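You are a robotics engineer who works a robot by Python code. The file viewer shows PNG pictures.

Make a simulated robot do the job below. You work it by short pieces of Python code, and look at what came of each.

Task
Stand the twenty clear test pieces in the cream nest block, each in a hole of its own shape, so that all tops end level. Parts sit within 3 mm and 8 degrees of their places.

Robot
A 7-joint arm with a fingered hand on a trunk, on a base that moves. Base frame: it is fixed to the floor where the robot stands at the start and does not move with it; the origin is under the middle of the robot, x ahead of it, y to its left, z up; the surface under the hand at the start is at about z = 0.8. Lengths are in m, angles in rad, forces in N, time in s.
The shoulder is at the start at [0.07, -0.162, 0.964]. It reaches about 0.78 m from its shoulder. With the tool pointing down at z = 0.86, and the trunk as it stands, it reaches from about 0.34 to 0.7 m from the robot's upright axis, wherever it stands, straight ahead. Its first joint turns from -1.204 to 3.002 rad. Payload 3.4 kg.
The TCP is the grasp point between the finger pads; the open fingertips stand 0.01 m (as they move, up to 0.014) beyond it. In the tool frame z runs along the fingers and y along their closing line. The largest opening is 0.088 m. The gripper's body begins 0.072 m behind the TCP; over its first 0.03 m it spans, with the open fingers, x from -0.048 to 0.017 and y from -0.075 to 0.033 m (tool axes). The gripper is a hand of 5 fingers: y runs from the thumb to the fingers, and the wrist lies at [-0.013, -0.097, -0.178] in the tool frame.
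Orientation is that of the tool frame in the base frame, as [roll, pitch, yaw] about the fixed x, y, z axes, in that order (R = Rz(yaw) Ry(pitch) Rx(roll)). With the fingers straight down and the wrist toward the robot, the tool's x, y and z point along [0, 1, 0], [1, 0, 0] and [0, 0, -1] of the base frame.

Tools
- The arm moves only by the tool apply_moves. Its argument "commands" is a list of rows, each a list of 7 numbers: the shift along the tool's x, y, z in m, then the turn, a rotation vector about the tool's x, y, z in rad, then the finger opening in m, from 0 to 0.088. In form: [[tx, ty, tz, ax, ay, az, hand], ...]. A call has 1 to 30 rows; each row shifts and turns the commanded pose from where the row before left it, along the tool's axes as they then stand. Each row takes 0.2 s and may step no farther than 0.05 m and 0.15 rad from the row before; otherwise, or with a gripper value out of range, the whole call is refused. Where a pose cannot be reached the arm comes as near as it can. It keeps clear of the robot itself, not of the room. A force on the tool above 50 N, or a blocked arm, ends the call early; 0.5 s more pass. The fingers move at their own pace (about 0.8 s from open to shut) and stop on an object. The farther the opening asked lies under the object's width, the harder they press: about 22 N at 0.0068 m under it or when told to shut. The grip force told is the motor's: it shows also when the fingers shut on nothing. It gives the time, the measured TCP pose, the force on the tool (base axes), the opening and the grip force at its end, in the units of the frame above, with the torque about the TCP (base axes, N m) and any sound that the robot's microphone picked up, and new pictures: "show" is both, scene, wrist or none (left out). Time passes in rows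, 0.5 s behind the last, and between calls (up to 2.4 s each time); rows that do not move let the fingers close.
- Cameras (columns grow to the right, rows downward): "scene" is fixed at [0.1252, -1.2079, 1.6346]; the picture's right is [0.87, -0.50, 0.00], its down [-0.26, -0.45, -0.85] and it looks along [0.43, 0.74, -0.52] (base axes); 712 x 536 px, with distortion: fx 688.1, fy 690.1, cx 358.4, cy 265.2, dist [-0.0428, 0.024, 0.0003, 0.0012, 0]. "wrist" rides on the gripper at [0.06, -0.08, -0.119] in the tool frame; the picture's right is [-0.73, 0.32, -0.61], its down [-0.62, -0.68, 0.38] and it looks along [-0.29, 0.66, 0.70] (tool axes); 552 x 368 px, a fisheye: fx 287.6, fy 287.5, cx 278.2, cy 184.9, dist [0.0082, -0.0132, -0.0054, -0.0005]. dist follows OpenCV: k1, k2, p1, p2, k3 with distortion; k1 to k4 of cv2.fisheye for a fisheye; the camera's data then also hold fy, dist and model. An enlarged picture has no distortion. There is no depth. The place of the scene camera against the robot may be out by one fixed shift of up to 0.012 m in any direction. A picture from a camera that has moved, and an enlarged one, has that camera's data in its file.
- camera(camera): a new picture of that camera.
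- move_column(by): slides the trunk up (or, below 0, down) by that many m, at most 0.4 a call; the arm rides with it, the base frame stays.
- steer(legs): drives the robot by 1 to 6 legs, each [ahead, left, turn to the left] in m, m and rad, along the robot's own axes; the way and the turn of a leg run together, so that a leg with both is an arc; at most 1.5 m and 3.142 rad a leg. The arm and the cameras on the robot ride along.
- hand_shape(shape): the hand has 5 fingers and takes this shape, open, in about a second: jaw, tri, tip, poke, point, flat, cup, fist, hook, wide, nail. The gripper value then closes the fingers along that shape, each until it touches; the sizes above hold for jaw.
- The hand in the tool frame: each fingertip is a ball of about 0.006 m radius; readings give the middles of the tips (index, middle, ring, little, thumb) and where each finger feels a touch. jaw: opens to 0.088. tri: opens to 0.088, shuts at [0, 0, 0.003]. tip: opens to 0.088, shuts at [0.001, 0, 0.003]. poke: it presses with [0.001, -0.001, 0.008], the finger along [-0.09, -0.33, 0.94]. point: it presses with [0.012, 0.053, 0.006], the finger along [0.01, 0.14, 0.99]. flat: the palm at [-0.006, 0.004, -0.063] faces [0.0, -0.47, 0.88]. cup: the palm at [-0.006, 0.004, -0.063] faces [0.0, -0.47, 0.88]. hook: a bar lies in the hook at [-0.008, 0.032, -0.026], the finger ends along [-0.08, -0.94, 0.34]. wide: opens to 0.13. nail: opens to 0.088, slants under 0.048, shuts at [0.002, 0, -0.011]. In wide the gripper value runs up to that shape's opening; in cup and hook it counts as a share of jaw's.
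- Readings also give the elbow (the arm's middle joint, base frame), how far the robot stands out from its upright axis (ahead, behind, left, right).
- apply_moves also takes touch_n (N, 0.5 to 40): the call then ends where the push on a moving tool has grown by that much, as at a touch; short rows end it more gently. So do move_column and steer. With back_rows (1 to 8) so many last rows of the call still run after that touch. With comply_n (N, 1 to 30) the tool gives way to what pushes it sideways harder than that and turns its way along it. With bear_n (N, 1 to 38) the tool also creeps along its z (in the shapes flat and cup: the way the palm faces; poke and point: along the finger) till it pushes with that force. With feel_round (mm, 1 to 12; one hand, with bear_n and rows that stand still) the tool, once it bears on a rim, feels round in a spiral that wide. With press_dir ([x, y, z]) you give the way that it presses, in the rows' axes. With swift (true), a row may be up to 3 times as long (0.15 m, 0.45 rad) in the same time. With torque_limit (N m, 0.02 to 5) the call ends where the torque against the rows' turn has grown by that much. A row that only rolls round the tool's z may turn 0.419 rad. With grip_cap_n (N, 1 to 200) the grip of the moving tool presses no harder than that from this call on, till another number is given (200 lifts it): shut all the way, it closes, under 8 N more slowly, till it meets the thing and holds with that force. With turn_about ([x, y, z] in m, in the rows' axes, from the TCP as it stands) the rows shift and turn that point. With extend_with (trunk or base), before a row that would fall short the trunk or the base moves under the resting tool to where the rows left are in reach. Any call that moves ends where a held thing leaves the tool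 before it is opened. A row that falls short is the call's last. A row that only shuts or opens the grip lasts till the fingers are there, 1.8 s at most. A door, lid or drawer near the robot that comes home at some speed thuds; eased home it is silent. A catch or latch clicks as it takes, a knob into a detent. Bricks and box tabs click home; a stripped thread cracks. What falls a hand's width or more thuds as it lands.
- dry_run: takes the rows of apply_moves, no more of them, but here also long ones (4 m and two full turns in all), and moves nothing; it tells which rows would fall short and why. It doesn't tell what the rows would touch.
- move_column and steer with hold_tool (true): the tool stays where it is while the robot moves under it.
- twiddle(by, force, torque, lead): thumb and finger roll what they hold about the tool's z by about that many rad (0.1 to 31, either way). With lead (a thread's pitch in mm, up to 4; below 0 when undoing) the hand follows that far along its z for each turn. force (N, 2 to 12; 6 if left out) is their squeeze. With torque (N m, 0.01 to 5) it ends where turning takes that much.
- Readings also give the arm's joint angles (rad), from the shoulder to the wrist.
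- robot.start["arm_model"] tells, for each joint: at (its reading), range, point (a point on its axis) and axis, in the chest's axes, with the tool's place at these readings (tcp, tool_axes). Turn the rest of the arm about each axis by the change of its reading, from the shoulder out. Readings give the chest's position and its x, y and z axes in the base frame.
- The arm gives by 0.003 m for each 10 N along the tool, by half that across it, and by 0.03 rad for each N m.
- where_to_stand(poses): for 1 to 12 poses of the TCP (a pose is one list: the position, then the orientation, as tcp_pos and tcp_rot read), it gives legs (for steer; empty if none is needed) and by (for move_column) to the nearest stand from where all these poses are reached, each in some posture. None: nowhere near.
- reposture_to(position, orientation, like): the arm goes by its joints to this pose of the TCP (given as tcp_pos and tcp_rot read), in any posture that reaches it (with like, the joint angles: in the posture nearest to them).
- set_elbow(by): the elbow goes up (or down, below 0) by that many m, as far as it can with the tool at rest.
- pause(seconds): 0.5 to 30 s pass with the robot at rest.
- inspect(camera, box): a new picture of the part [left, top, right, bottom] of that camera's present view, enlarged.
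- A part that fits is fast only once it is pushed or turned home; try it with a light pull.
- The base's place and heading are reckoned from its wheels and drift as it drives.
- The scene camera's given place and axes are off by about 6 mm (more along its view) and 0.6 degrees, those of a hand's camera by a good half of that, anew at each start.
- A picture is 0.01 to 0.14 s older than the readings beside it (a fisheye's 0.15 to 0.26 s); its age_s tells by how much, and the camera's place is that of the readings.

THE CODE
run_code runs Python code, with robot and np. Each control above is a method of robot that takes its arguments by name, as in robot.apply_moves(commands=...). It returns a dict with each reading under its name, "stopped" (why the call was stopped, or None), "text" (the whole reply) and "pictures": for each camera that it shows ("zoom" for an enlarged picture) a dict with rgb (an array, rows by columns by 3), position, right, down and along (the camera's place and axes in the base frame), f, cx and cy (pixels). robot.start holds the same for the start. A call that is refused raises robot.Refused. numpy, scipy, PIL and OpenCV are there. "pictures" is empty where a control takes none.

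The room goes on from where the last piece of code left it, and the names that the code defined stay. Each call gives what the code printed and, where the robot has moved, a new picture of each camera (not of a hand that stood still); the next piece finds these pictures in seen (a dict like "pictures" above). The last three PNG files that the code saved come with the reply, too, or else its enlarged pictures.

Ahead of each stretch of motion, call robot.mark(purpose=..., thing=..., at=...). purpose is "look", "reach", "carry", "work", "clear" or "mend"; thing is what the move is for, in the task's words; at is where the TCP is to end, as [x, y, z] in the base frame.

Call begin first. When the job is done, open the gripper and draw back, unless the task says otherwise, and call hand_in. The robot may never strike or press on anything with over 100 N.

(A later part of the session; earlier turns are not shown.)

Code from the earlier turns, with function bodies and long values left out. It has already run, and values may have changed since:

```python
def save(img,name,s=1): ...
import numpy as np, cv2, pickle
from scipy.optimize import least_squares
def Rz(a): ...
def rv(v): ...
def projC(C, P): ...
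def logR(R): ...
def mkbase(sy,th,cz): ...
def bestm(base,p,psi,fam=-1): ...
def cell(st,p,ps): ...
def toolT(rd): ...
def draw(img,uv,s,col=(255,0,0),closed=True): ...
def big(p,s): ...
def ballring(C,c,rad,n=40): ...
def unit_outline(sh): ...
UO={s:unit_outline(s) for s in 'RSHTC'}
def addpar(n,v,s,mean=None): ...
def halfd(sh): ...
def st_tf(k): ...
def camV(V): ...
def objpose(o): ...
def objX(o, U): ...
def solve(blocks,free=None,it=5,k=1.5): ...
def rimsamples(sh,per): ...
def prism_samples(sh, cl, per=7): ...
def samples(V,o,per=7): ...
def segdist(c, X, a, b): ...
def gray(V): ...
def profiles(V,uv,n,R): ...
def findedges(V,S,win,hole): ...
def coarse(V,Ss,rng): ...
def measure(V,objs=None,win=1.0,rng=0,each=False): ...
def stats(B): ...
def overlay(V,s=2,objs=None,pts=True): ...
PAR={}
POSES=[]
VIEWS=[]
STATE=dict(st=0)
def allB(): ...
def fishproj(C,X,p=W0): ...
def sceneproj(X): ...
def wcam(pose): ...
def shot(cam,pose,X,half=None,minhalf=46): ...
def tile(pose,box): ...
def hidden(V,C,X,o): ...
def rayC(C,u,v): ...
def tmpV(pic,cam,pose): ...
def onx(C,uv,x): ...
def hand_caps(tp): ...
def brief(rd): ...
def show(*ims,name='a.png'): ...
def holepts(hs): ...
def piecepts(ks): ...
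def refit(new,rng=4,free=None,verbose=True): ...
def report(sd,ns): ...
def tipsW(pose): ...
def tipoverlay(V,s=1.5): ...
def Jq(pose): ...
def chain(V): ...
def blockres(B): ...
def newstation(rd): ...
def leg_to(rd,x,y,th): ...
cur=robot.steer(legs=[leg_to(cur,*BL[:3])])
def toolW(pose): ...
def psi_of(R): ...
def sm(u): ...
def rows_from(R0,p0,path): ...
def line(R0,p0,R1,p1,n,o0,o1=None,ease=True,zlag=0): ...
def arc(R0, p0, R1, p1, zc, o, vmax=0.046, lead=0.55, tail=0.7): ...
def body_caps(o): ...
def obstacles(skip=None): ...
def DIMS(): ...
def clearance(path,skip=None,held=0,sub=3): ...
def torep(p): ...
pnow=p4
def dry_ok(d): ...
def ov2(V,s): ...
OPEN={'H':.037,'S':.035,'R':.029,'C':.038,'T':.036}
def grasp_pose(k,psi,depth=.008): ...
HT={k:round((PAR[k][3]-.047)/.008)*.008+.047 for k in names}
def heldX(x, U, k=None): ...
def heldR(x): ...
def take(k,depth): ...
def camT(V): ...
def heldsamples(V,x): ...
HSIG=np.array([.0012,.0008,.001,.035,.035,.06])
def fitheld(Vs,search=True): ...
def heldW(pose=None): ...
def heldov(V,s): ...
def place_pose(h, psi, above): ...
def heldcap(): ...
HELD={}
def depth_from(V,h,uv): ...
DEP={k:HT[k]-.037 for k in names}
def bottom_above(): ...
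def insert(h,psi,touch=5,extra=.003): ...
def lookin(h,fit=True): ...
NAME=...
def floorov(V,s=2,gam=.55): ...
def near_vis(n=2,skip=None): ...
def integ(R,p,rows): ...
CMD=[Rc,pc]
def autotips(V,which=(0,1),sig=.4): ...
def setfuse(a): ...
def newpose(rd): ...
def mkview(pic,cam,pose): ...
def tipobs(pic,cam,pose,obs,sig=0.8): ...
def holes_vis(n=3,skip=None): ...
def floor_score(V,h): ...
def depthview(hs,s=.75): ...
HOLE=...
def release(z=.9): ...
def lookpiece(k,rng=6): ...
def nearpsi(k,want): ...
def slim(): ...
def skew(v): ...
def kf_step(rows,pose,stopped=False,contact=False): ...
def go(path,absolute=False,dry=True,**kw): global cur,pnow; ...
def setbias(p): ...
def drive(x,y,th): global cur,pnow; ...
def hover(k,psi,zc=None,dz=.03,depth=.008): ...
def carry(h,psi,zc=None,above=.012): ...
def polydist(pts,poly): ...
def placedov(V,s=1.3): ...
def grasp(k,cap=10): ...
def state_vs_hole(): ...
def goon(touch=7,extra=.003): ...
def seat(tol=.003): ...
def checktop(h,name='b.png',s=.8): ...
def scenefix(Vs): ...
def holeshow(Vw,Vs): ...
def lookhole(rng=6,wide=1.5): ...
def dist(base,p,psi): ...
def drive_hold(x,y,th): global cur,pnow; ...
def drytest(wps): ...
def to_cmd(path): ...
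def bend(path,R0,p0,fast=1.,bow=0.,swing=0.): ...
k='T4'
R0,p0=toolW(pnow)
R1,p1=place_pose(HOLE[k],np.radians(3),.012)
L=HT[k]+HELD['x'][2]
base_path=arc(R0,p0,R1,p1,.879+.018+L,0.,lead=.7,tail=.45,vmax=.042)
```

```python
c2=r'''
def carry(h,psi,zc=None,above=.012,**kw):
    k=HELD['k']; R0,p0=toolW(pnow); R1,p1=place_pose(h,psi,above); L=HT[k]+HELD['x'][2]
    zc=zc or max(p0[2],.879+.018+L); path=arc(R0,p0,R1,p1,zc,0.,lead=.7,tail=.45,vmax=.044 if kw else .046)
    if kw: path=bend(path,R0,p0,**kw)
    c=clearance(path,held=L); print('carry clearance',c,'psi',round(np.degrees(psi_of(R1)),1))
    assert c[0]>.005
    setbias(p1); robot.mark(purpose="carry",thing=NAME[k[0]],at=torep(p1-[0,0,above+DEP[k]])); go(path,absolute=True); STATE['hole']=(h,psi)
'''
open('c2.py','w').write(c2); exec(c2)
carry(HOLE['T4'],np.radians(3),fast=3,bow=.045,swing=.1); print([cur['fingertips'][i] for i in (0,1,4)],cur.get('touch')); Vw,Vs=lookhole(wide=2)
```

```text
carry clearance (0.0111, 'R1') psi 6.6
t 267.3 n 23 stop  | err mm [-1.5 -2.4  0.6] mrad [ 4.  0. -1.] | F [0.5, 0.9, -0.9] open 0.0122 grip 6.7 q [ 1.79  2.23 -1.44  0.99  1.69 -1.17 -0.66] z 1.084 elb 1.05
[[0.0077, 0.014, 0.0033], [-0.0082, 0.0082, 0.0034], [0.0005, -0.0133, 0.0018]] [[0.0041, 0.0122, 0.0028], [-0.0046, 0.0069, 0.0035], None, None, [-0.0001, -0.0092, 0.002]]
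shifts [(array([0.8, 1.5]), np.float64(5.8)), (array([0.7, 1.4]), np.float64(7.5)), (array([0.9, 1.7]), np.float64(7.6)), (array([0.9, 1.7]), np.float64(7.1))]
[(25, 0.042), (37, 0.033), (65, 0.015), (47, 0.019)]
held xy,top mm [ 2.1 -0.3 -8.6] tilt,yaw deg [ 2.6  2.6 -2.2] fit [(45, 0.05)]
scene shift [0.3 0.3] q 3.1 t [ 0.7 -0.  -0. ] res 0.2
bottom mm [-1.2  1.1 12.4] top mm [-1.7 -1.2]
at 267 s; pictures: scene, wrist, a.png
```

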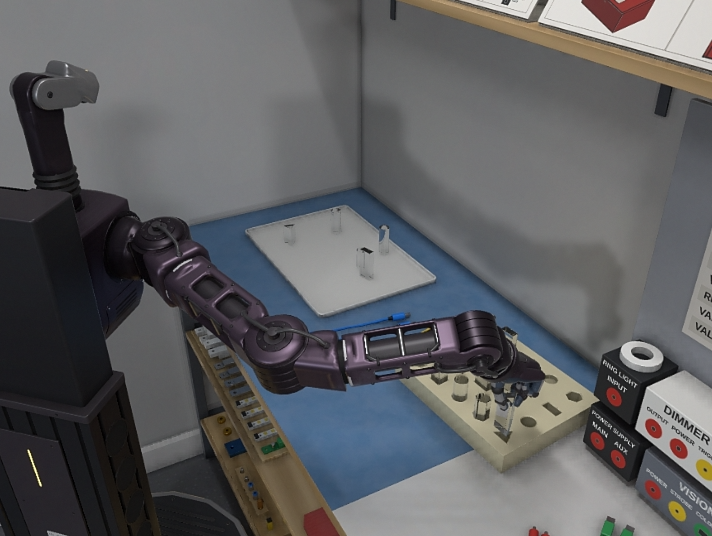

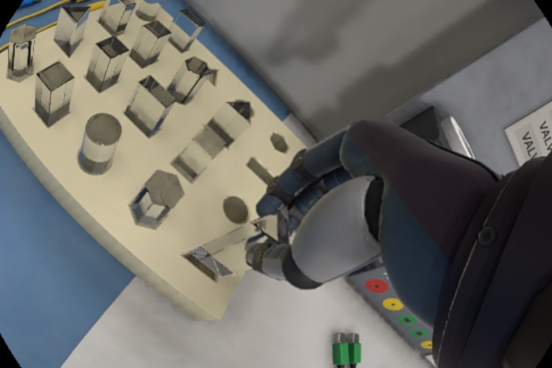

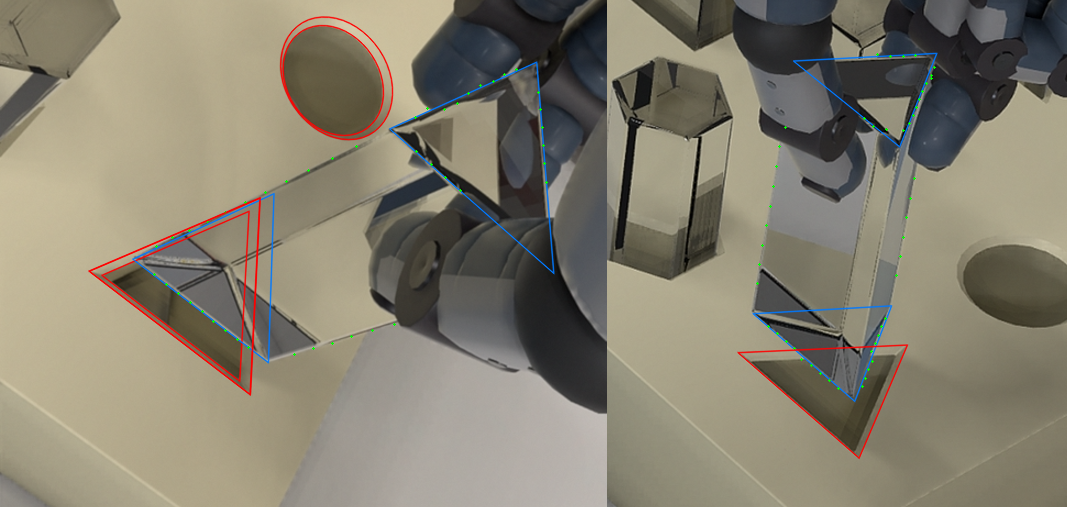

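```python
c3=r'''
VARIANTS=[{},dict(bow=.04),dict(bow=.04,swing=.2),dict(bow=.06,swing=.3),dict(bow=.08,swing=.4)]
def pickpath(R0,p0,R1,p1,zc,o,L,need,first=None,**akw):
    for kw in ([first] if first else [])+VARIANTS:
        path=arc(R0,p0,R1,p1,zc,o,vmax=.044 if kw else .046,**akw)
        if kw: path=bend(path,R0,p0,**kw)
        c=clearance(path,held=L)
        if c[0]>need and len(path)<=30 and dry_ok(robot.dry_run(commands=to_cmd(path))): print('path',kw,'clearance',c); return path
        print('rejected',kw,c,len(path))
    raise RuntimeError('no path')
def carry(h,psi,zc=None,above=.012,first=None):
    k=HELD['k']; R0,p0=toolW(pnow); R1,p1=place_pose(h,psi,above); L=HT[k]+HELD['x'][2]
    path=pickpath(R0,p0,R1,p1,zc or max(p0[2],.879+.018+L),0.,L,.005,first,lead=.7,tail=.45); print('psi',round(np.degrees(psi_of(R1)),1))
    setbias(p1); robot.mark(purpose="carry",thing=NAME[k[0]],at=torep(p1-[0,0,above+DEP[k]])); go(path,absolute=True); STATE['hole']=(h,psi)
def hover(k,psi,zc=None,dz=.03,depth=.008,first=None):
    R0,p0=toolW(pnow); R1,pg=grasp_pose(k,psi,depth); p1=pg+[0,0,dz]
    path=pickpath(R0,p0,R1,p1,zc or max(p0[2],.915),OPEN[k[0]],0,.007,first); c2=clearance(line(R1,p1,R1,pg,3,OPEN[k[0]]),skip=k); print('grasp clearance',c2); assert c2[0]>.003
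    setbias(p1); robot.mark(purpose="reach",thing=NAME[k[0]],at=torep(pg)); go(path,absolute=True); STATE['psi']=psi-PAR[k][2] if k[0]!='C' else psi; STATE['depth']=depth
'''
open('c3.py','w').write(c3); exec(c3)
seat(tol=.0035); release()
hover('C2',np.radians(20),first=dict(bow=.03)); Vw,Vs=lookpiece('C2'); checktop((4,0))
```

```text
correction mm [ 1.6  0.9 -8.3] deg [-1.9  0.4 -1.4]
clearance (0.0314, 'H2')
t 270.1 n 11 stop  | err mm [ 0.4 -1.2  3.1] mrad [-1. -2.  1.] | F [-0.1, 0.1, 6.3] open 0.0133 grip 10.2 q [ 1.89  2.25 -1.59  1.02  1.64 -1.05 -0.65] z 1.084 elb 1.03
bottom mm -33.9 wanted -34.0
release clearance (0.0346, 'S3')
t 272.6 n 3 stop  | err mm [-0.5  1.1 -2.1] mrad [ 1.  4. -1.] | F [1.0, -0.2, 0.4] open 0.0321 grip 0.0 q [ 1.82  2.25 -1.51  1.04  1.64 -1.1  -0.62] z 1.083 elb 1.05
path {'bow': 0.03} clearance (0.0158, 'C2')
grasp clearance (0.0412, 'C3')
t 277.6 n 22 stop  | err mm [1.2 0.4 0.3] mrad [ 6.  3. -3.] | F [0.6, -0.6, -1.0] open 0.0374 grip 0.2 q [ 1.51  0.95 -1.51  1.14  1.12 -1.06  0.74] z 1.087 elb 1.08
tips [(0, [-0.7, -1.2], 33), (1, [-0.0, -0.2], 31)]
shifts [(array([ 1.3, -0.1]), np.float64(4.9)), (array([1.1, 0.3]), np.float64(5.1))]
[(50, 0.07), (51, 0.07)]
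C2 in tool mm [-0.9  0.6 21.9] pn [-0.9  0.6 -0.3  0.6  1.4 -0.7]
at 278 s; pictures: scene, wrist, a.png, b.png
```

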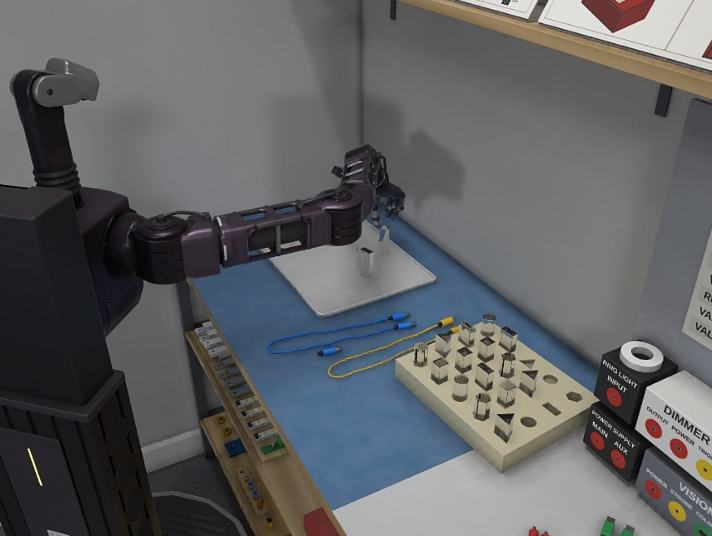

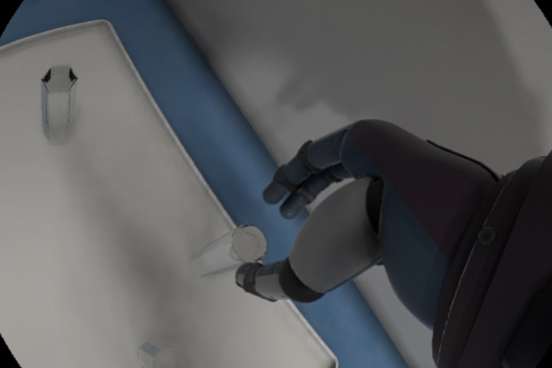

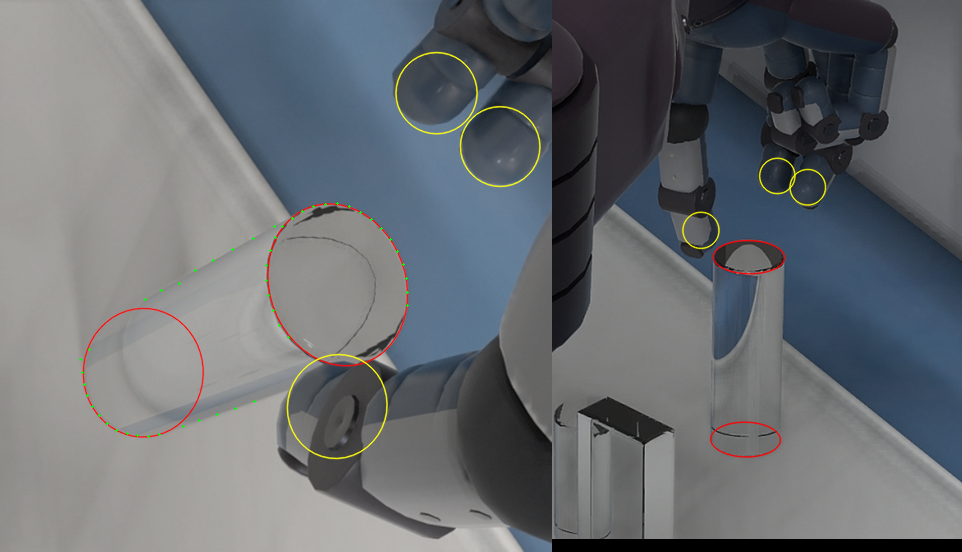

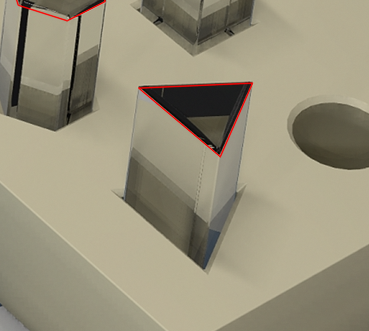

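```python
Vg=grasp('C2'); carry(HOLE['C2'],np.radians(-20),first=dict(bow=.03)); Vw,Vs=lookhole()
```

```text
t 280.1 n 6 stop  | err mm [ 0.2 -1.  -0.5] mrad [ 2. -1.  4.] | F [0.2, -0.1, 0.2] open 0.0190 grip 9.7 q [ 1.45  0.95 -1.51  1.14  1.09 -1.    0.76] z 1.087 elb 1.07
tips [[0.0077, 0.016, 0.0024], [-0.0075, 0.0145, 0.0031], [-0.0008, -0.0155, 0.0023]] [[0.0049, 0.0121, 0.0029], [-0.005, 0.0107, 0.0038], None, None, [0.0013, -0.0107, 0.002]]
held xy,top mm [ 1.4 -1.  -7.9] tilt,yaw deg [-1.3 -0.5 -0. ] fit [(64, 0.08)]
path {'bow': 0.03} clearance (0.0111, 'S2')
psi -20.0
t 286.3 n 25 stop  | err mm [-0.4 -0.2  1. ] mrad [ 3.  2. -4.] | F [0.3, 0.1, -1.2] open 0.0188 grip 9.9 q [ 1.79  2.05 -1.49  0.93  1.34 -1.11 -0.01] z 1.086 elb 1.06
shifts [(array([0.1, 0.4]), np.float64(8.0)), (array([0.2, 0.2]), np.float64(9.5)), (array([-0.2, -0.2]), np.float64(4.9)), (array([-0.1,  0.2]), np.float64(5.7))]
[(42, 0.026), (37, 0.03), (21, 0.099), (44, 0.047)]
held xy,top mm [ 1.6 -0.4 -9.4] tilt,yaw deg [-0.5 -0.2 -0. ] fit [(67, 0.08)]
scene shift [0.  0.3] q 3.4 t [ 0.3 -0.  -0. ] res 0.11
bottom mm [ 0.2  0.5 13.5] top mm [ 1.1 -0.3]
at 286 s; pictures: scene, wrist, a.png
```

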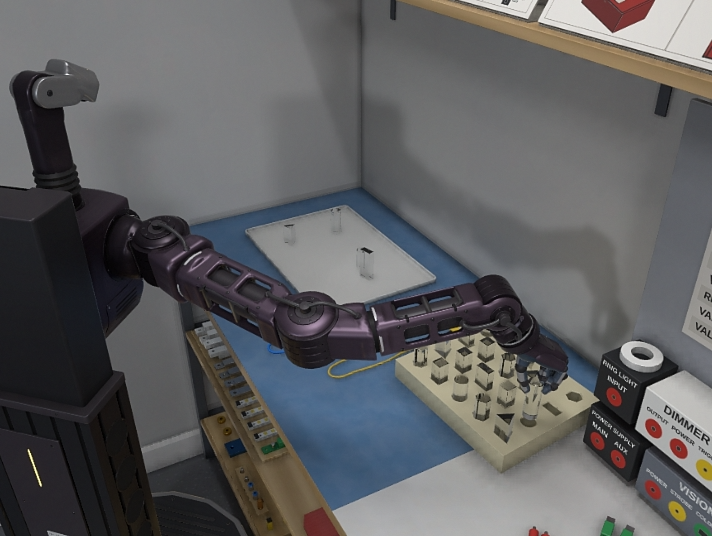

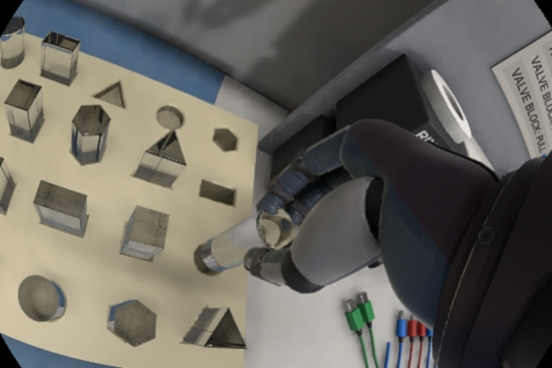

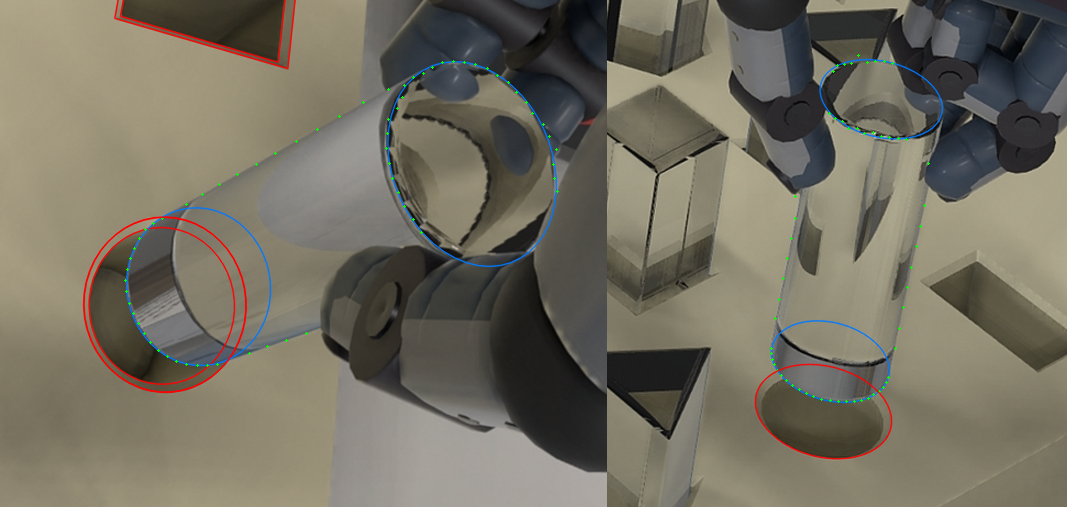

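```python
seat(tol=.0035); release()
hover('H1',nearpsi('H1',9),first=dict(bow=.02)); Vw,Vs=lookpiece('H1'); checktop((4,1))
```

```text
correction mm [-1.   0.2 -9.5] deg [-0.7 -0.7  0.2]
clearance (0.0192, 'T4')
t 289.5 n 11 stop stopped in row 11: the force on the tool changed by as much  | err mm [-1.5 -0.9  4.5] mrad [ 3. -7.  1.] | F [-0.3, -0.8, 2.8] open 0.0179 grip 10.0 q [ 1.89  2.09 -1.68  0.95  1.35 -0.98 -0.  ] z 1.087 elb 1.04
bottom mm -32.5 wanted -34.0
release clearance (0.0088, 'T4')
t 291.2 n 3 stop  | err mm [ 0.7  0.7 -1.7] mrad [ 1.  2. -1.] | F [-0.5, 0.1, 0.3] open 0.0328 grip 0.1 q [ 1.82  2.08 -1.57  0.97  1.34 -1.04  0.  ] z 1.087 elb 1.06
path {'bow': 0.02} clearance (0.0158, 'H1')
grasp clearance (0.0813, 'T2')
t 297.7 n 26 stop  | err mm [-0.9  1.2 -0.6] mrad [-1.  2.  3.] | F [-0.7, 0.5, 0.3] open 0.0361 grip 0.0 q [ 1.58  0.45 -1.71  0.78  1.1  -1.14  1.1 ] z 1.089 elb 1.09
tips [(0, [0.3, -0.4], 34), (1, [-0.6, -0.5], 33)]
shifts [(array([-0.1,  0.2]), np.float64(5.6))]
[(41, 0.151)]
H1 in tool mm [-1.   1.  21.7] pn [ 0.1 -0.1  0.2 -0.2  0.3 -0. ]
at 298 s; pictures: scene, wrist, a.png, b.png
```

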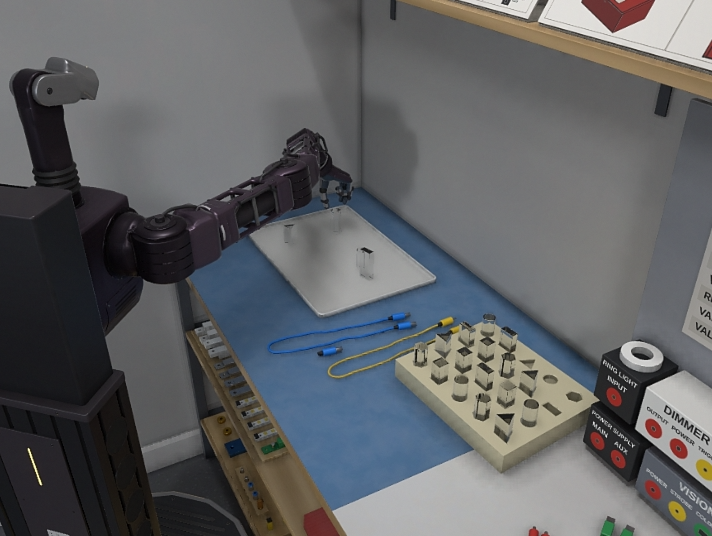

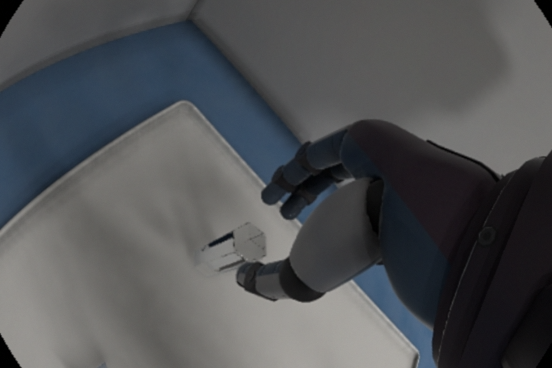

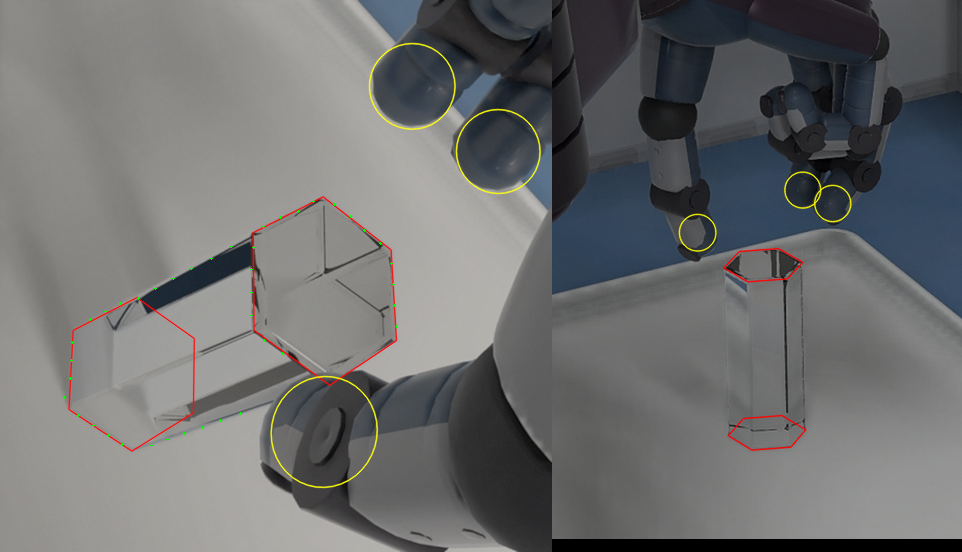

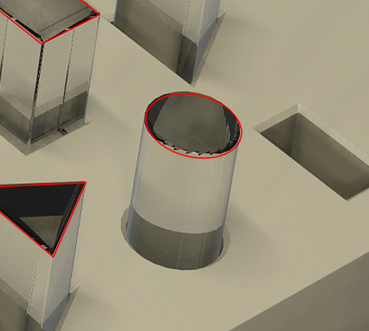

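```python
Vg=grasp('H1')
R0,p0=toolW(pnow); path=line(R0,p0,R0,np.r_[p0[:2],.953],4,0.)
R1,p1_=place_pose(HOLE['H1'],np.radians(-27),.012)
robot.mark(purpose="carry",thing=NAME['H'],at=torep(p1_-[0,0,.038]))
go(path); drive(0.159,-0.246,np.radians(45))
POSES[pnow]['extra']=heldcap()
nv=near_vis(3); print(nv); new=[shot('w',pnow,piecepts([j])) for j in nv]
if new: sd=refit(new,rng=8); report(sd,('st4',))
V=shot('w',pnow,np.vstack(heldW()+[tipsW(pnow)[[0,1,4]]])); fitheld([V],wide=1.5); HELD['x0']=HELD['x'].copy(); show(heldov(V,.8))
R1,p1_=place_pose(HOLE['H1'],np.radians(-27),.012); print(np.degrees(psi_of(R1)),clearance(line(R1,p1_+[0,0,.04],R1,p1_-[0,0,.041],4,.032)))
```

```text
t 300.3 n 6 stop  | err mm [ 0.  -0.1  1. ] mrad [ 7.  1. -5.] | F [0.0, 0.3, -0.9] open 0.0164 grip 7.0 q [ 1.52  0.45 -1.7   0.77  1.07 -1.1   1.14] z 1.089 elb 1.07
tips [[0.0075, 0.0125, 0.0033], [-0.0083, 0.0123, 0.0032], [-0.0009, -0.0175, 0.0026]] [[0.0071, 0.0104, 0.0035], [-0.0044, 0.0083, 0.0032], None, None, [-0.0002, -0.0128, 0.0017]]
held xy,top mm [ 1.3 -2.3 -6.9] tilt,yaw deg [-1.4 -0.  11.2] fit [(56, 0.08)]
t 301.6 n 4 stop  | err mm [-0.1 -2.1 -1.1] mrad [-0.  0. -1.] | F [-0.7, -0.2, -1.2] open 0.0143 grip 9.7 q [ 1.7   0.46 -1.72  0.79  1.17 -1.23  1.05] z 1.084 elb 1.12
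drive None [0.1605, -0.246, 0.784] [0.8409, 0.0604, 0.9505] 0.0156 303.5
['C3']
shifts [(array([-0.5, -0.5]), np.float64(6.5))]
[(79, 0.074)]
st4 [ 0.002  -0.0012 -0.0004  0.0005  0.0008 -0.0009] [0.0019 0.0035 0.0008 0.0017 0.0014 0.0052]
held xy,top mm [ 2.6 -1.3 -8.5] tilt,yaw deg [ 1.2 -1.8 15.4] fit [(57, 0.02)]
-42.42470458449221 (0.0123, 'box')
at 304 s; pictures: scene, wrist, a.png
```

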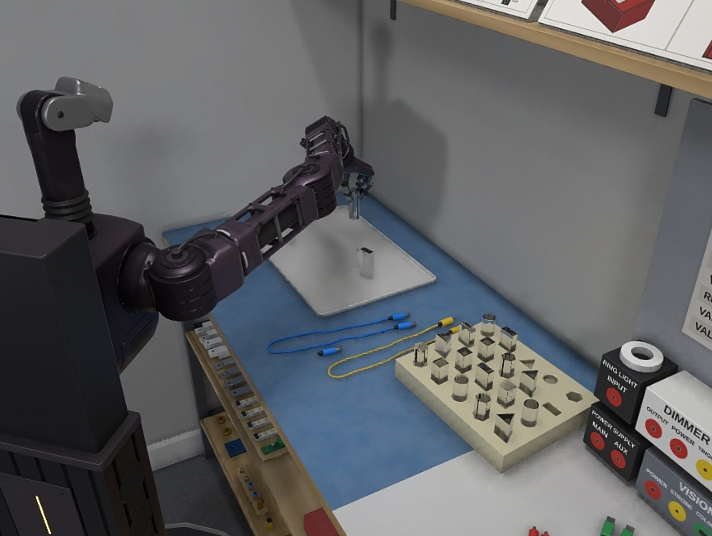

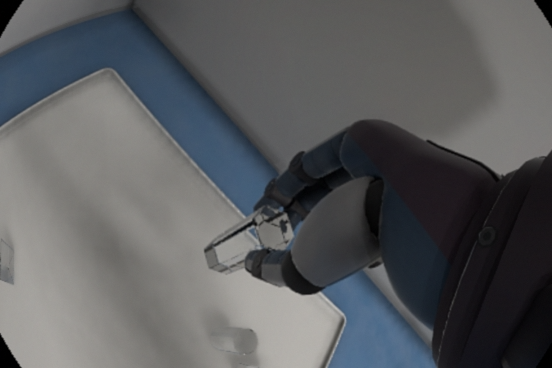

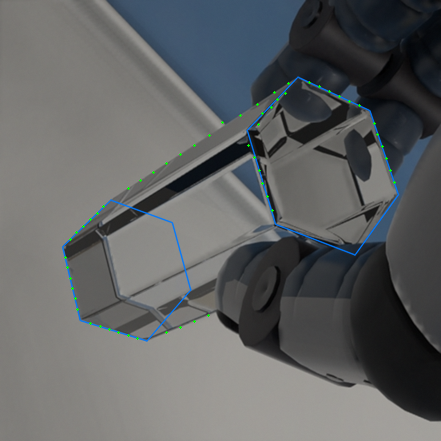

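```python
carry(HOLE['H1'],np.radians(-27),above=.014); print([cur['fingertips'][i] for i in (0,1,4)],cur.get('touch')); Vw,Vs=lookhole(rng=8,wide=2)
```

```text
rejected {} (0.0107, 'C1') 22
path {'bow': 0.04} clearance (0.0123, 'box')
psi -42.4
t 309.4 n 23 stop  | err mm [ 1.9 -1.4 -1.1] mrad [ 4. -0.  1.] | F [0.1, 0.9, -0.5] open 0.0148 grip 10.4 q [ 1.89  1.7  -1.78  0.93  1.01 -1.14  0.84] z 1.081 elb 1.07
[[0.0075, 0.0125, 0.0033], [-0.0067, 0.0109, 0.0036], [0.0001, -0.016, 0.002]] [[0.0066, 0.0103, 0.004], [-0.0037, 0.0077, 0.0035], None, None, [0.002, -0.0115, 0.0022]]
shifts [(array([ 1. , -0.2]), np.float64(12.5)), (array([ 1.5, -0.3]), np.float64(6.5)), (array([ 0.4, -0.6]), np.float64(9.5))]
[(11, 0.024), (35, 0.023), (32, 0.02)]
held xy,top mm [ 3.1 -1.  -8.5] tilt,yaw deg [ 0.8 -1.7 14. ] fit [(58, 0.02)]
scene shift [ 0.  -0.6] q 3.2 t [-0.7  0.   0. ] res 0.08
bottom mm [ 2.5  1.  15. ] top mm [2.1 1. ]
at 309 s; pictures: scene, wrist, a.png
```

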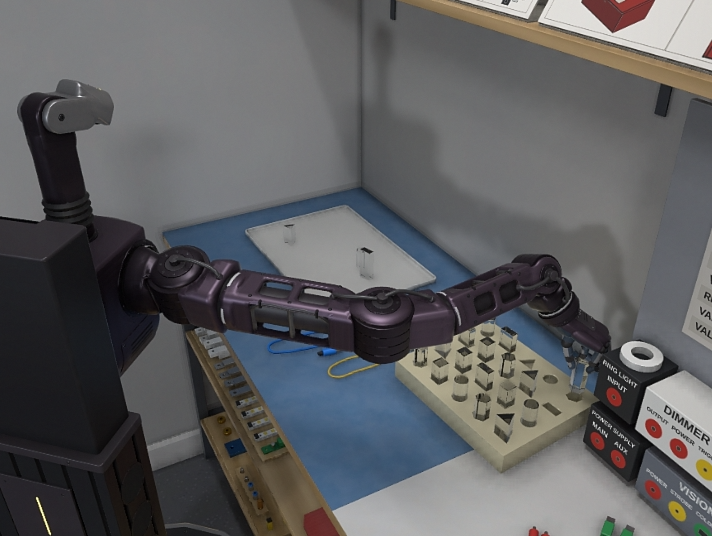

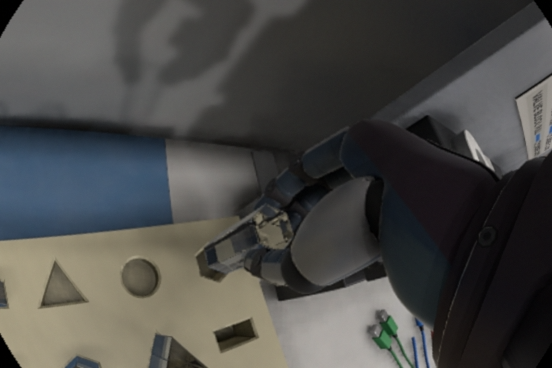

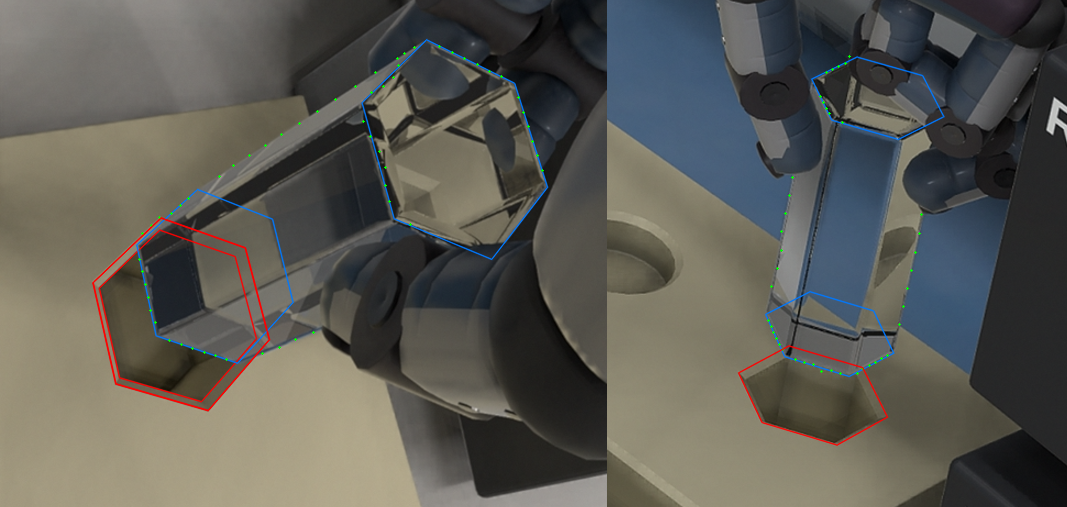

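```python
seat(tol=.0035); release()
hover('R4',nearpsi('R4',14)); Vw,Vs=lookpiece('R4'); checktop((4,3))
```

```text
correction mm [ -2.1  -1.  -11. ] deg [0.  0.4 1.2]
clearance (0.0115, 'box')
t 311.6 n 9 stop  | err mm [-0.  -0.6  2.6] mrad [-2.  1. -0.] | F [-0.2, -1.0, 4.0] open 0.0153 grip 9.9 q [ 1.82  1.7  -1.91  0.92  1.12 -0.99  0.89] z 1.081 elb 1.07
bottom mm -26.4 wanted -26.0
release clearance (0.0111, 'box')
t 313.7 n 3 stop  | err mm [-0.8  0.9 -2.2] mrad [2. 4. 1.] | F [-0.5, 0.1, -0.1] open 0.0321 grip 0.1 q [ 1.85  1.72 -1.79  0.94  1.05 -1.1   0.84] z 1.082 elb 1.07
path {} clearance (0.0118, 'box')
grasp clearance (0.0191, 'C3')
t 318.7 n 19 stop  | err mm [ 0.4  0.  -0.7] mrad [ 6. -2. -5.] | F [0.4, 0.0, 0.1] open 0.0299 grip 0.1 q [ 1.69  0.97 -1.78  1.57  1.02 -1.21  1.27] z 1.084 elb 1.10
tips [(0, [0.5, -0.3], 34), (1, [1.0, 0.1], 31)]
shifts [(array([0.9, 1.2]), np.float64(3.9)), (array([0.9, 1.2]), np.float64(4.4))]
[(86, 0.115), (79, 0.108)]
R4 in tool mm [-1.4 -0.7 21.7] pn [-0.2  1.   0.3  0.5  2.3 -0.2]
at 319 s; pictures: scene, wrist, a.png, b.png
```

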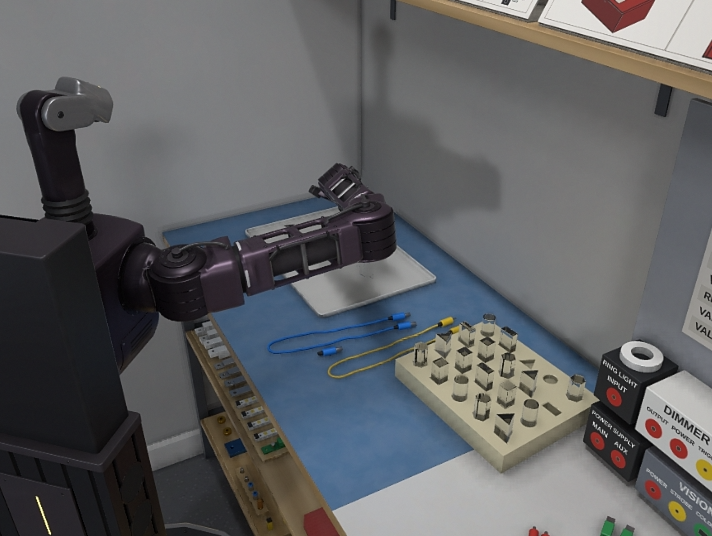

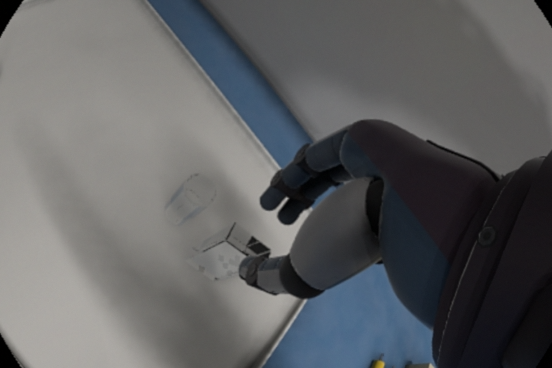

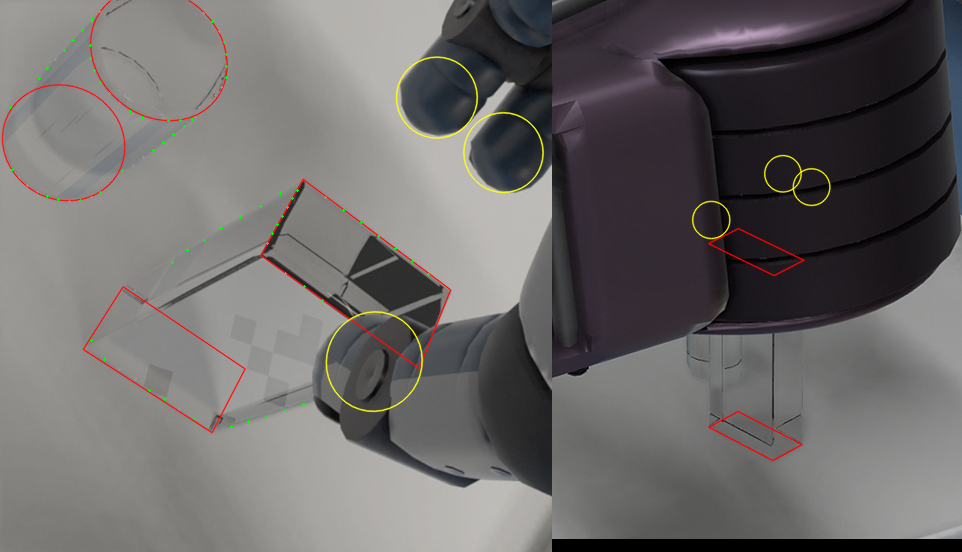

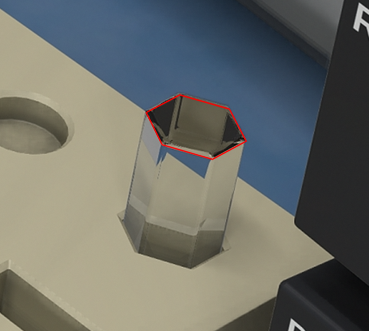

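```python
Vg=grasp('R4'); carry(HOLE['R4'],np.radians(3)); Vw,Vs=lookhole(wide=1.8)
```

```text
t 321.2 n 6 stop  | err mm [-0.5 -1.2  1. ] mrad [-6. -0.  5.] | F [0.1, -0.5, -0.5] open 0.0090 grip 10.2 q [ 1.63  0.97 -1.79  1.57  0.98 -1.17  1.29] z 1.084 elb 1.09
tips [[0.0071, 0.012, 0.0043], [-0.0069, 0.0099, 0.0036], [0.0, -0.0122, 0.003]] [[0.0076, 0.0065, 0.0044], [-0.0073, 0.006, 0.003], None, None, [-0.0004, -0.0083, 0.0031]]
held xy,top mm [ 1.1 -1.9 -6.7] tilt,yaw deg [-1.8  0.1 -2.5] fit [(55, 0.06)]
path {} clearance (0.0114, 'T1')
psi 5.5
t 326.5 n 21 stop  | err mm [ 1.4 -1.  -1.4] mrad [1. 1. 0.] | F [0.5, -0.3, -0.6] open 0.0090 grip 9.3 q [ 1.78  1.89 -1.56  0.97  1.56 -1.11 -0.28] z 1.083 elb 1.07
shifts [(array([ 0.2, -0.4]), np.float64(5.7)), (array([ 0.8, -0.3]), np.float64(5.5)), (array([ 0.6, -0.4]), np.float64(5.9))]
[(14, 0.079), (41, 0.215), (31, 0.102)]
held xy,top mm [ 1.1  0.  -6.4] tilt,yaw deg [ 4.8  3.7 -2.9] fit [(58, 0.11)]
scene shift [ 1.9 -2.4] q 2.6 t [-1.1  2.6  0.1] res 0.36
bottom mm [-4.1  3.  12.1] top mm [ 4.8 -0.6]
at 327 s; pictures: scene, wrist, a.png
```

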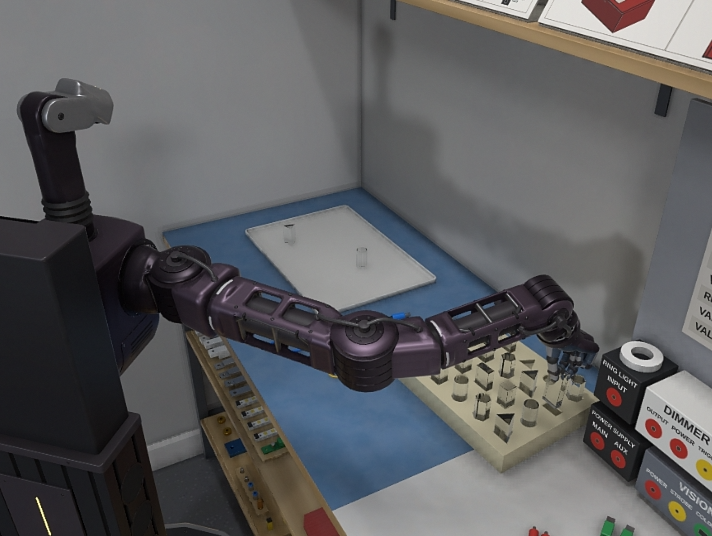

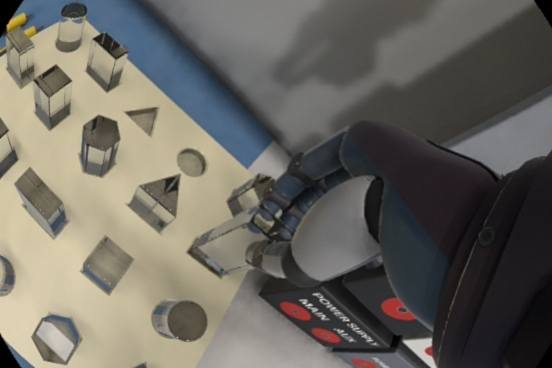

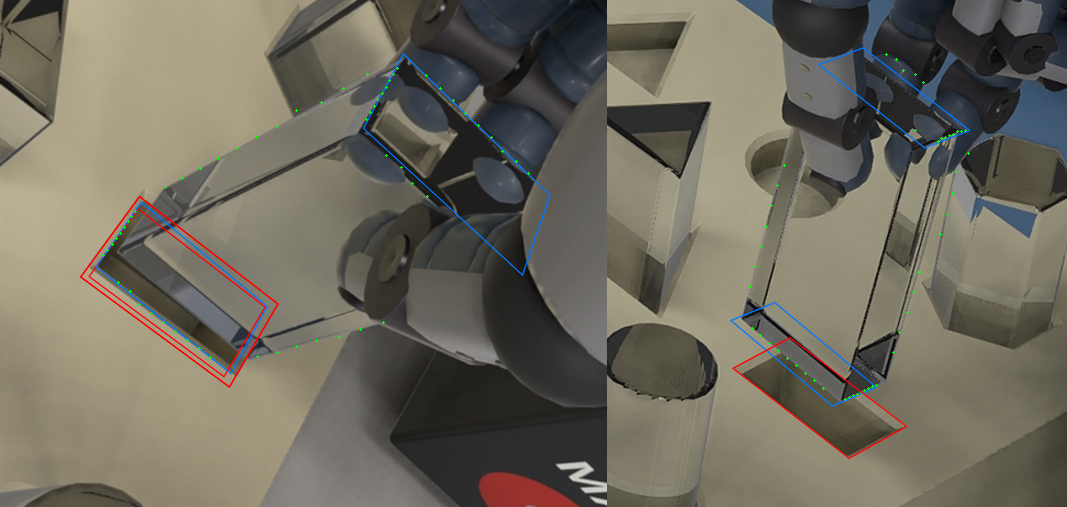

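```python
for V in VIEWS:
    if V['pose']==pnow and V['cam']=='w':
        V['B']=[b for b in V['B'] if b['o']!=(4,2)] ; print([(b['o'],len(b['m']),stats([b])) for b in V['B']])
nv=[V for V in VIEWS if V['pose']==pnow and V['cam']=='w' and V['B']]
solve(allB(),it=3)
for V in nv: measure(V,objs=[(2,3),(3,3)],win=.8)
solve(allB(),it=3); print([stats(V['B']) for V in nv if V['B']],PAR['pn%d'%pnow])
C=camT(Vw); O=UO['R']; U=np.vstack([np.c_[O,np.zeros(4)],np.c_[O,np.ones(4)]])
cl=np.array([(116,315),(165,250),(250,418),(358,192),(405,116)]); cl=(cl+.5)/1.1-.5
x0=np.array([.0011,-.001,-.0075,0,.03,-.045]); uv=projC(C,heldX(x0,U)); ii=np.r_[np.linalg.norm(cl[:3,None]-uv[:4],axis=2).argmin(1),4+np.linalg.norm(cl[3:,None]-uv[4:],axis=2).argmin(1)]
s_=least_squares(lambda x:np.r_[(projC(C,heldX(x,U[ii]))-cl).ravel()/1.5,(x-x0)/(HSIG*1.5)],x0,x_scale=HSIG); print(ii,np.round(s_.fun,1))
HELD['x']=s_.x; HELD['x0']=s_.x.copy(); fitheld([Vw],search=False); scenefix(Vs); state_vs_hole(); holeshow(Vw,Vs)
show(*[overlay(V,.7) for V in nv],name='b.png')
```

```text
[((3, 3), 5, (5, 0.963))]
[((2, 3), 6, (6, 0.595)), ((3, 3), 35, (35, 1.128))]
[((2, 3), 21, (21, 1.199)), ((3, 3), 10, (10, 0.62))]
[(5, 0.167), (41, 0.216), (31, 0.081)] [-0.0002  0.0002 -0.0004 -0.0008  0.0009  0.0012]
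[2 1 3 6 5] [ 0.8 -0.8 -0.9 -0.3  0.2  1.   0.3  0.4 -0.5 -0.3  0.   0.3  0.1  0.3  0.1 -0.2]
held xy,top mm [ 1.4 -0.9 -7.9] tilt,yaw deg [ 1.1  2.1 -2.7] fit [(57, 0.11)]
scene shift [-0.4 -1.1] q 2.5 t [-1.3 -0.1 -0. ] res 0.32
bottom mm [-1.9  2.1 12.5] top mm [ 2.2 -0.1]
at 327 s; pictures: a.png, b.png
```

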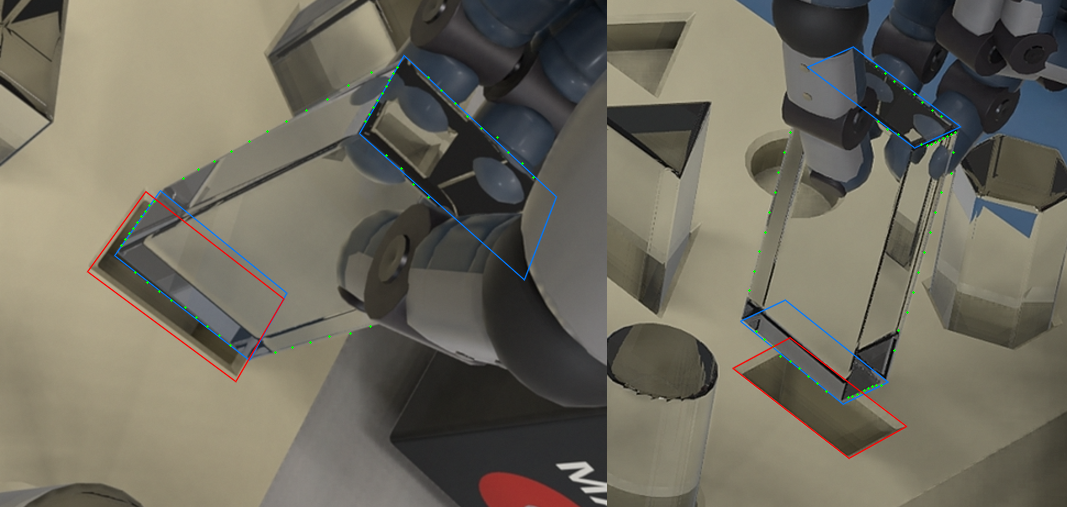

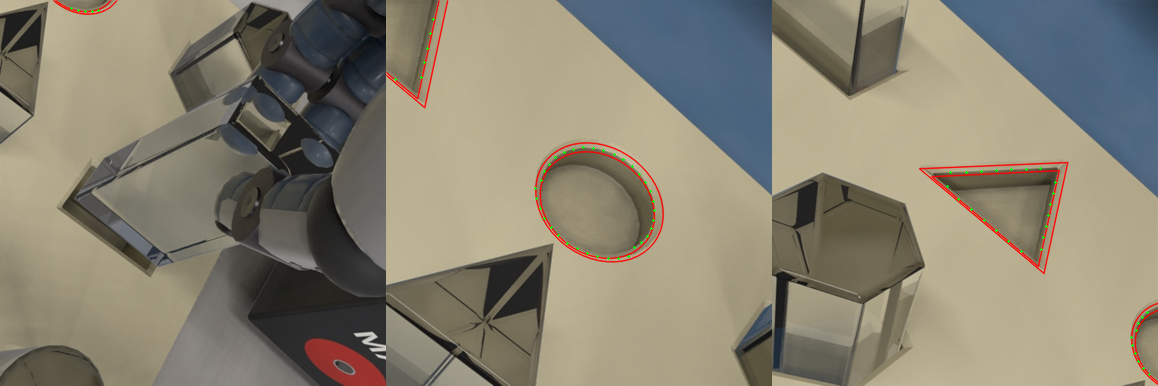

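```python
P=POSES[pnow]; ex=P.pop('extra'); 
B=measure(Vw,objs=[(4,2)],win=1.3)[0]; r_,_=blockres(B); print(np.round(r_*B['s']/B['sc'],1)); print(np.round(B['U'][:,:2],1).tolist())
im=overlay(Vw,2.4); P['extra']=ex; Vw['B']=[]
Bs=measure(Vs,objs=[(4,2),(2,3),(3,3)],win=1.); print([(b['o'],stats([b])) for b in Bs]); Vs['B']=[]
save(im[450:1050,100:750],'a.png')
```

```text
[-0.5 -0.5 -0.4 -0.4 -0.4 -0.4 -0.4 -0.1 -0.1 -0.1 -0.1 -0.1 -0.1 -0.1  0.4  0.7 -0.2  0. ]
[[0.7, 1.0], [0.5, 1.0], [0.2, 1.0], [0.0, 1.0], [-0.2, 1.0], [-0.5, 1.0], [-0.7, 1.0], [-1.0, 0.7], [-1.0, 0.5], [-1.0, 0.2], [-1.0, 0.0], [-1.0, -0.2], [-1.0, -0.5], [-1.0, -0.7], [-0.7, -1.0], [-0.5, -1.0], [-0.2, -1.0], [0.0, -1.0]]
[((4, 2), (17, 0.05)), ((2, 3), (19, 0.03)), ((3, 3), (13, 0.039))]
at 327 s; pictures: a.png
```

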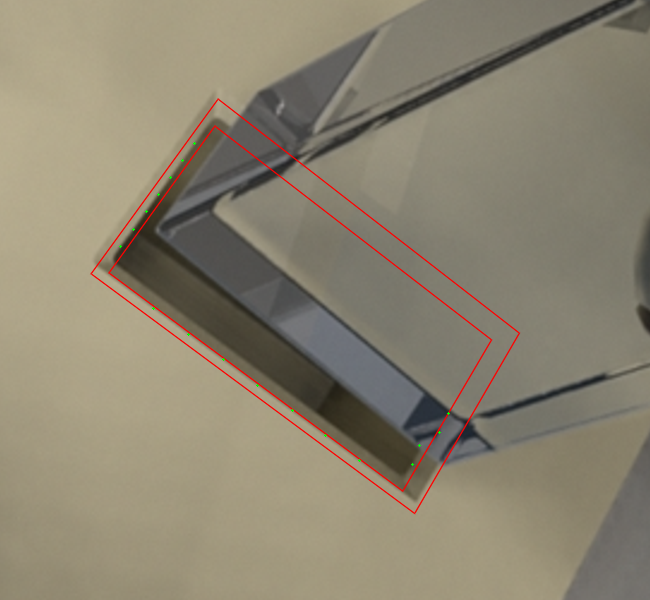

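```python
PAR['pn%d'%pnow][:2]+=[-.0002,-.0004]
seat(tol=.0035); release()
hover('C3',np.radians(20)); Vw,Vs=lookpiece('C3'); checktop((4,2))
```

```text
correction mm [-1.6  0.3 -8.2] deg [-1.8 -3.3  0.1]
clearance (0.0147, 'box')
t 329.2 n 11 stop  | err mm [-0.4  1.4  2.7] mrad [ 8. -6. -4.] | F [0.8, -2.4, 5.7] open 0.0091 grip 9.8 q [ 1.83  1.96 -1.78  1.08  1.59 -0.88 -0.25] z 1.082 elb 1.05
bottom mm -34.3 wanted -34.0
release clearance (0.0066, 'H1')
t 331.7 n 3 stop  | err mm [ 1.1 -0.8 -2.6] mrad [-2.  3. -0.] | F [-0.1, 0.0, -0.3] open 0.0238 grip 0.0 q [ 1.78  1.96 -1.66  1.08  1.56 -0.97 -0.24] z 1.083 elb 1.06
path {} clearance (0.0156, 'box')
grasp clearance (0.596, 'box')
t 336.9 n 20 stop  | err mm [ 0.3 -1.2 -1.6] mrad [ 2.  1. -8.] | F [-0.5, -0.1, -1.0] open 0.0367 grip 0.0 q [ 1.54  0.84 -1.64  1.37  0.99 -1.14  1.13] z 1.087 elb 1.08
tips [(0, [0.4, -0.0], 34), (1, [0.3, 0.1], 30)]
shifts [(array([0.5, 1.1]), np.float64(4.5))]
[(48, 0.153)]
C3 in tool mm [ 0.4  0.5 20.5] pn [0.1 1.  0.1 0.2 0.5 0. ]
at 337 s; pictures: scene, wrist, a.png, b.png
```

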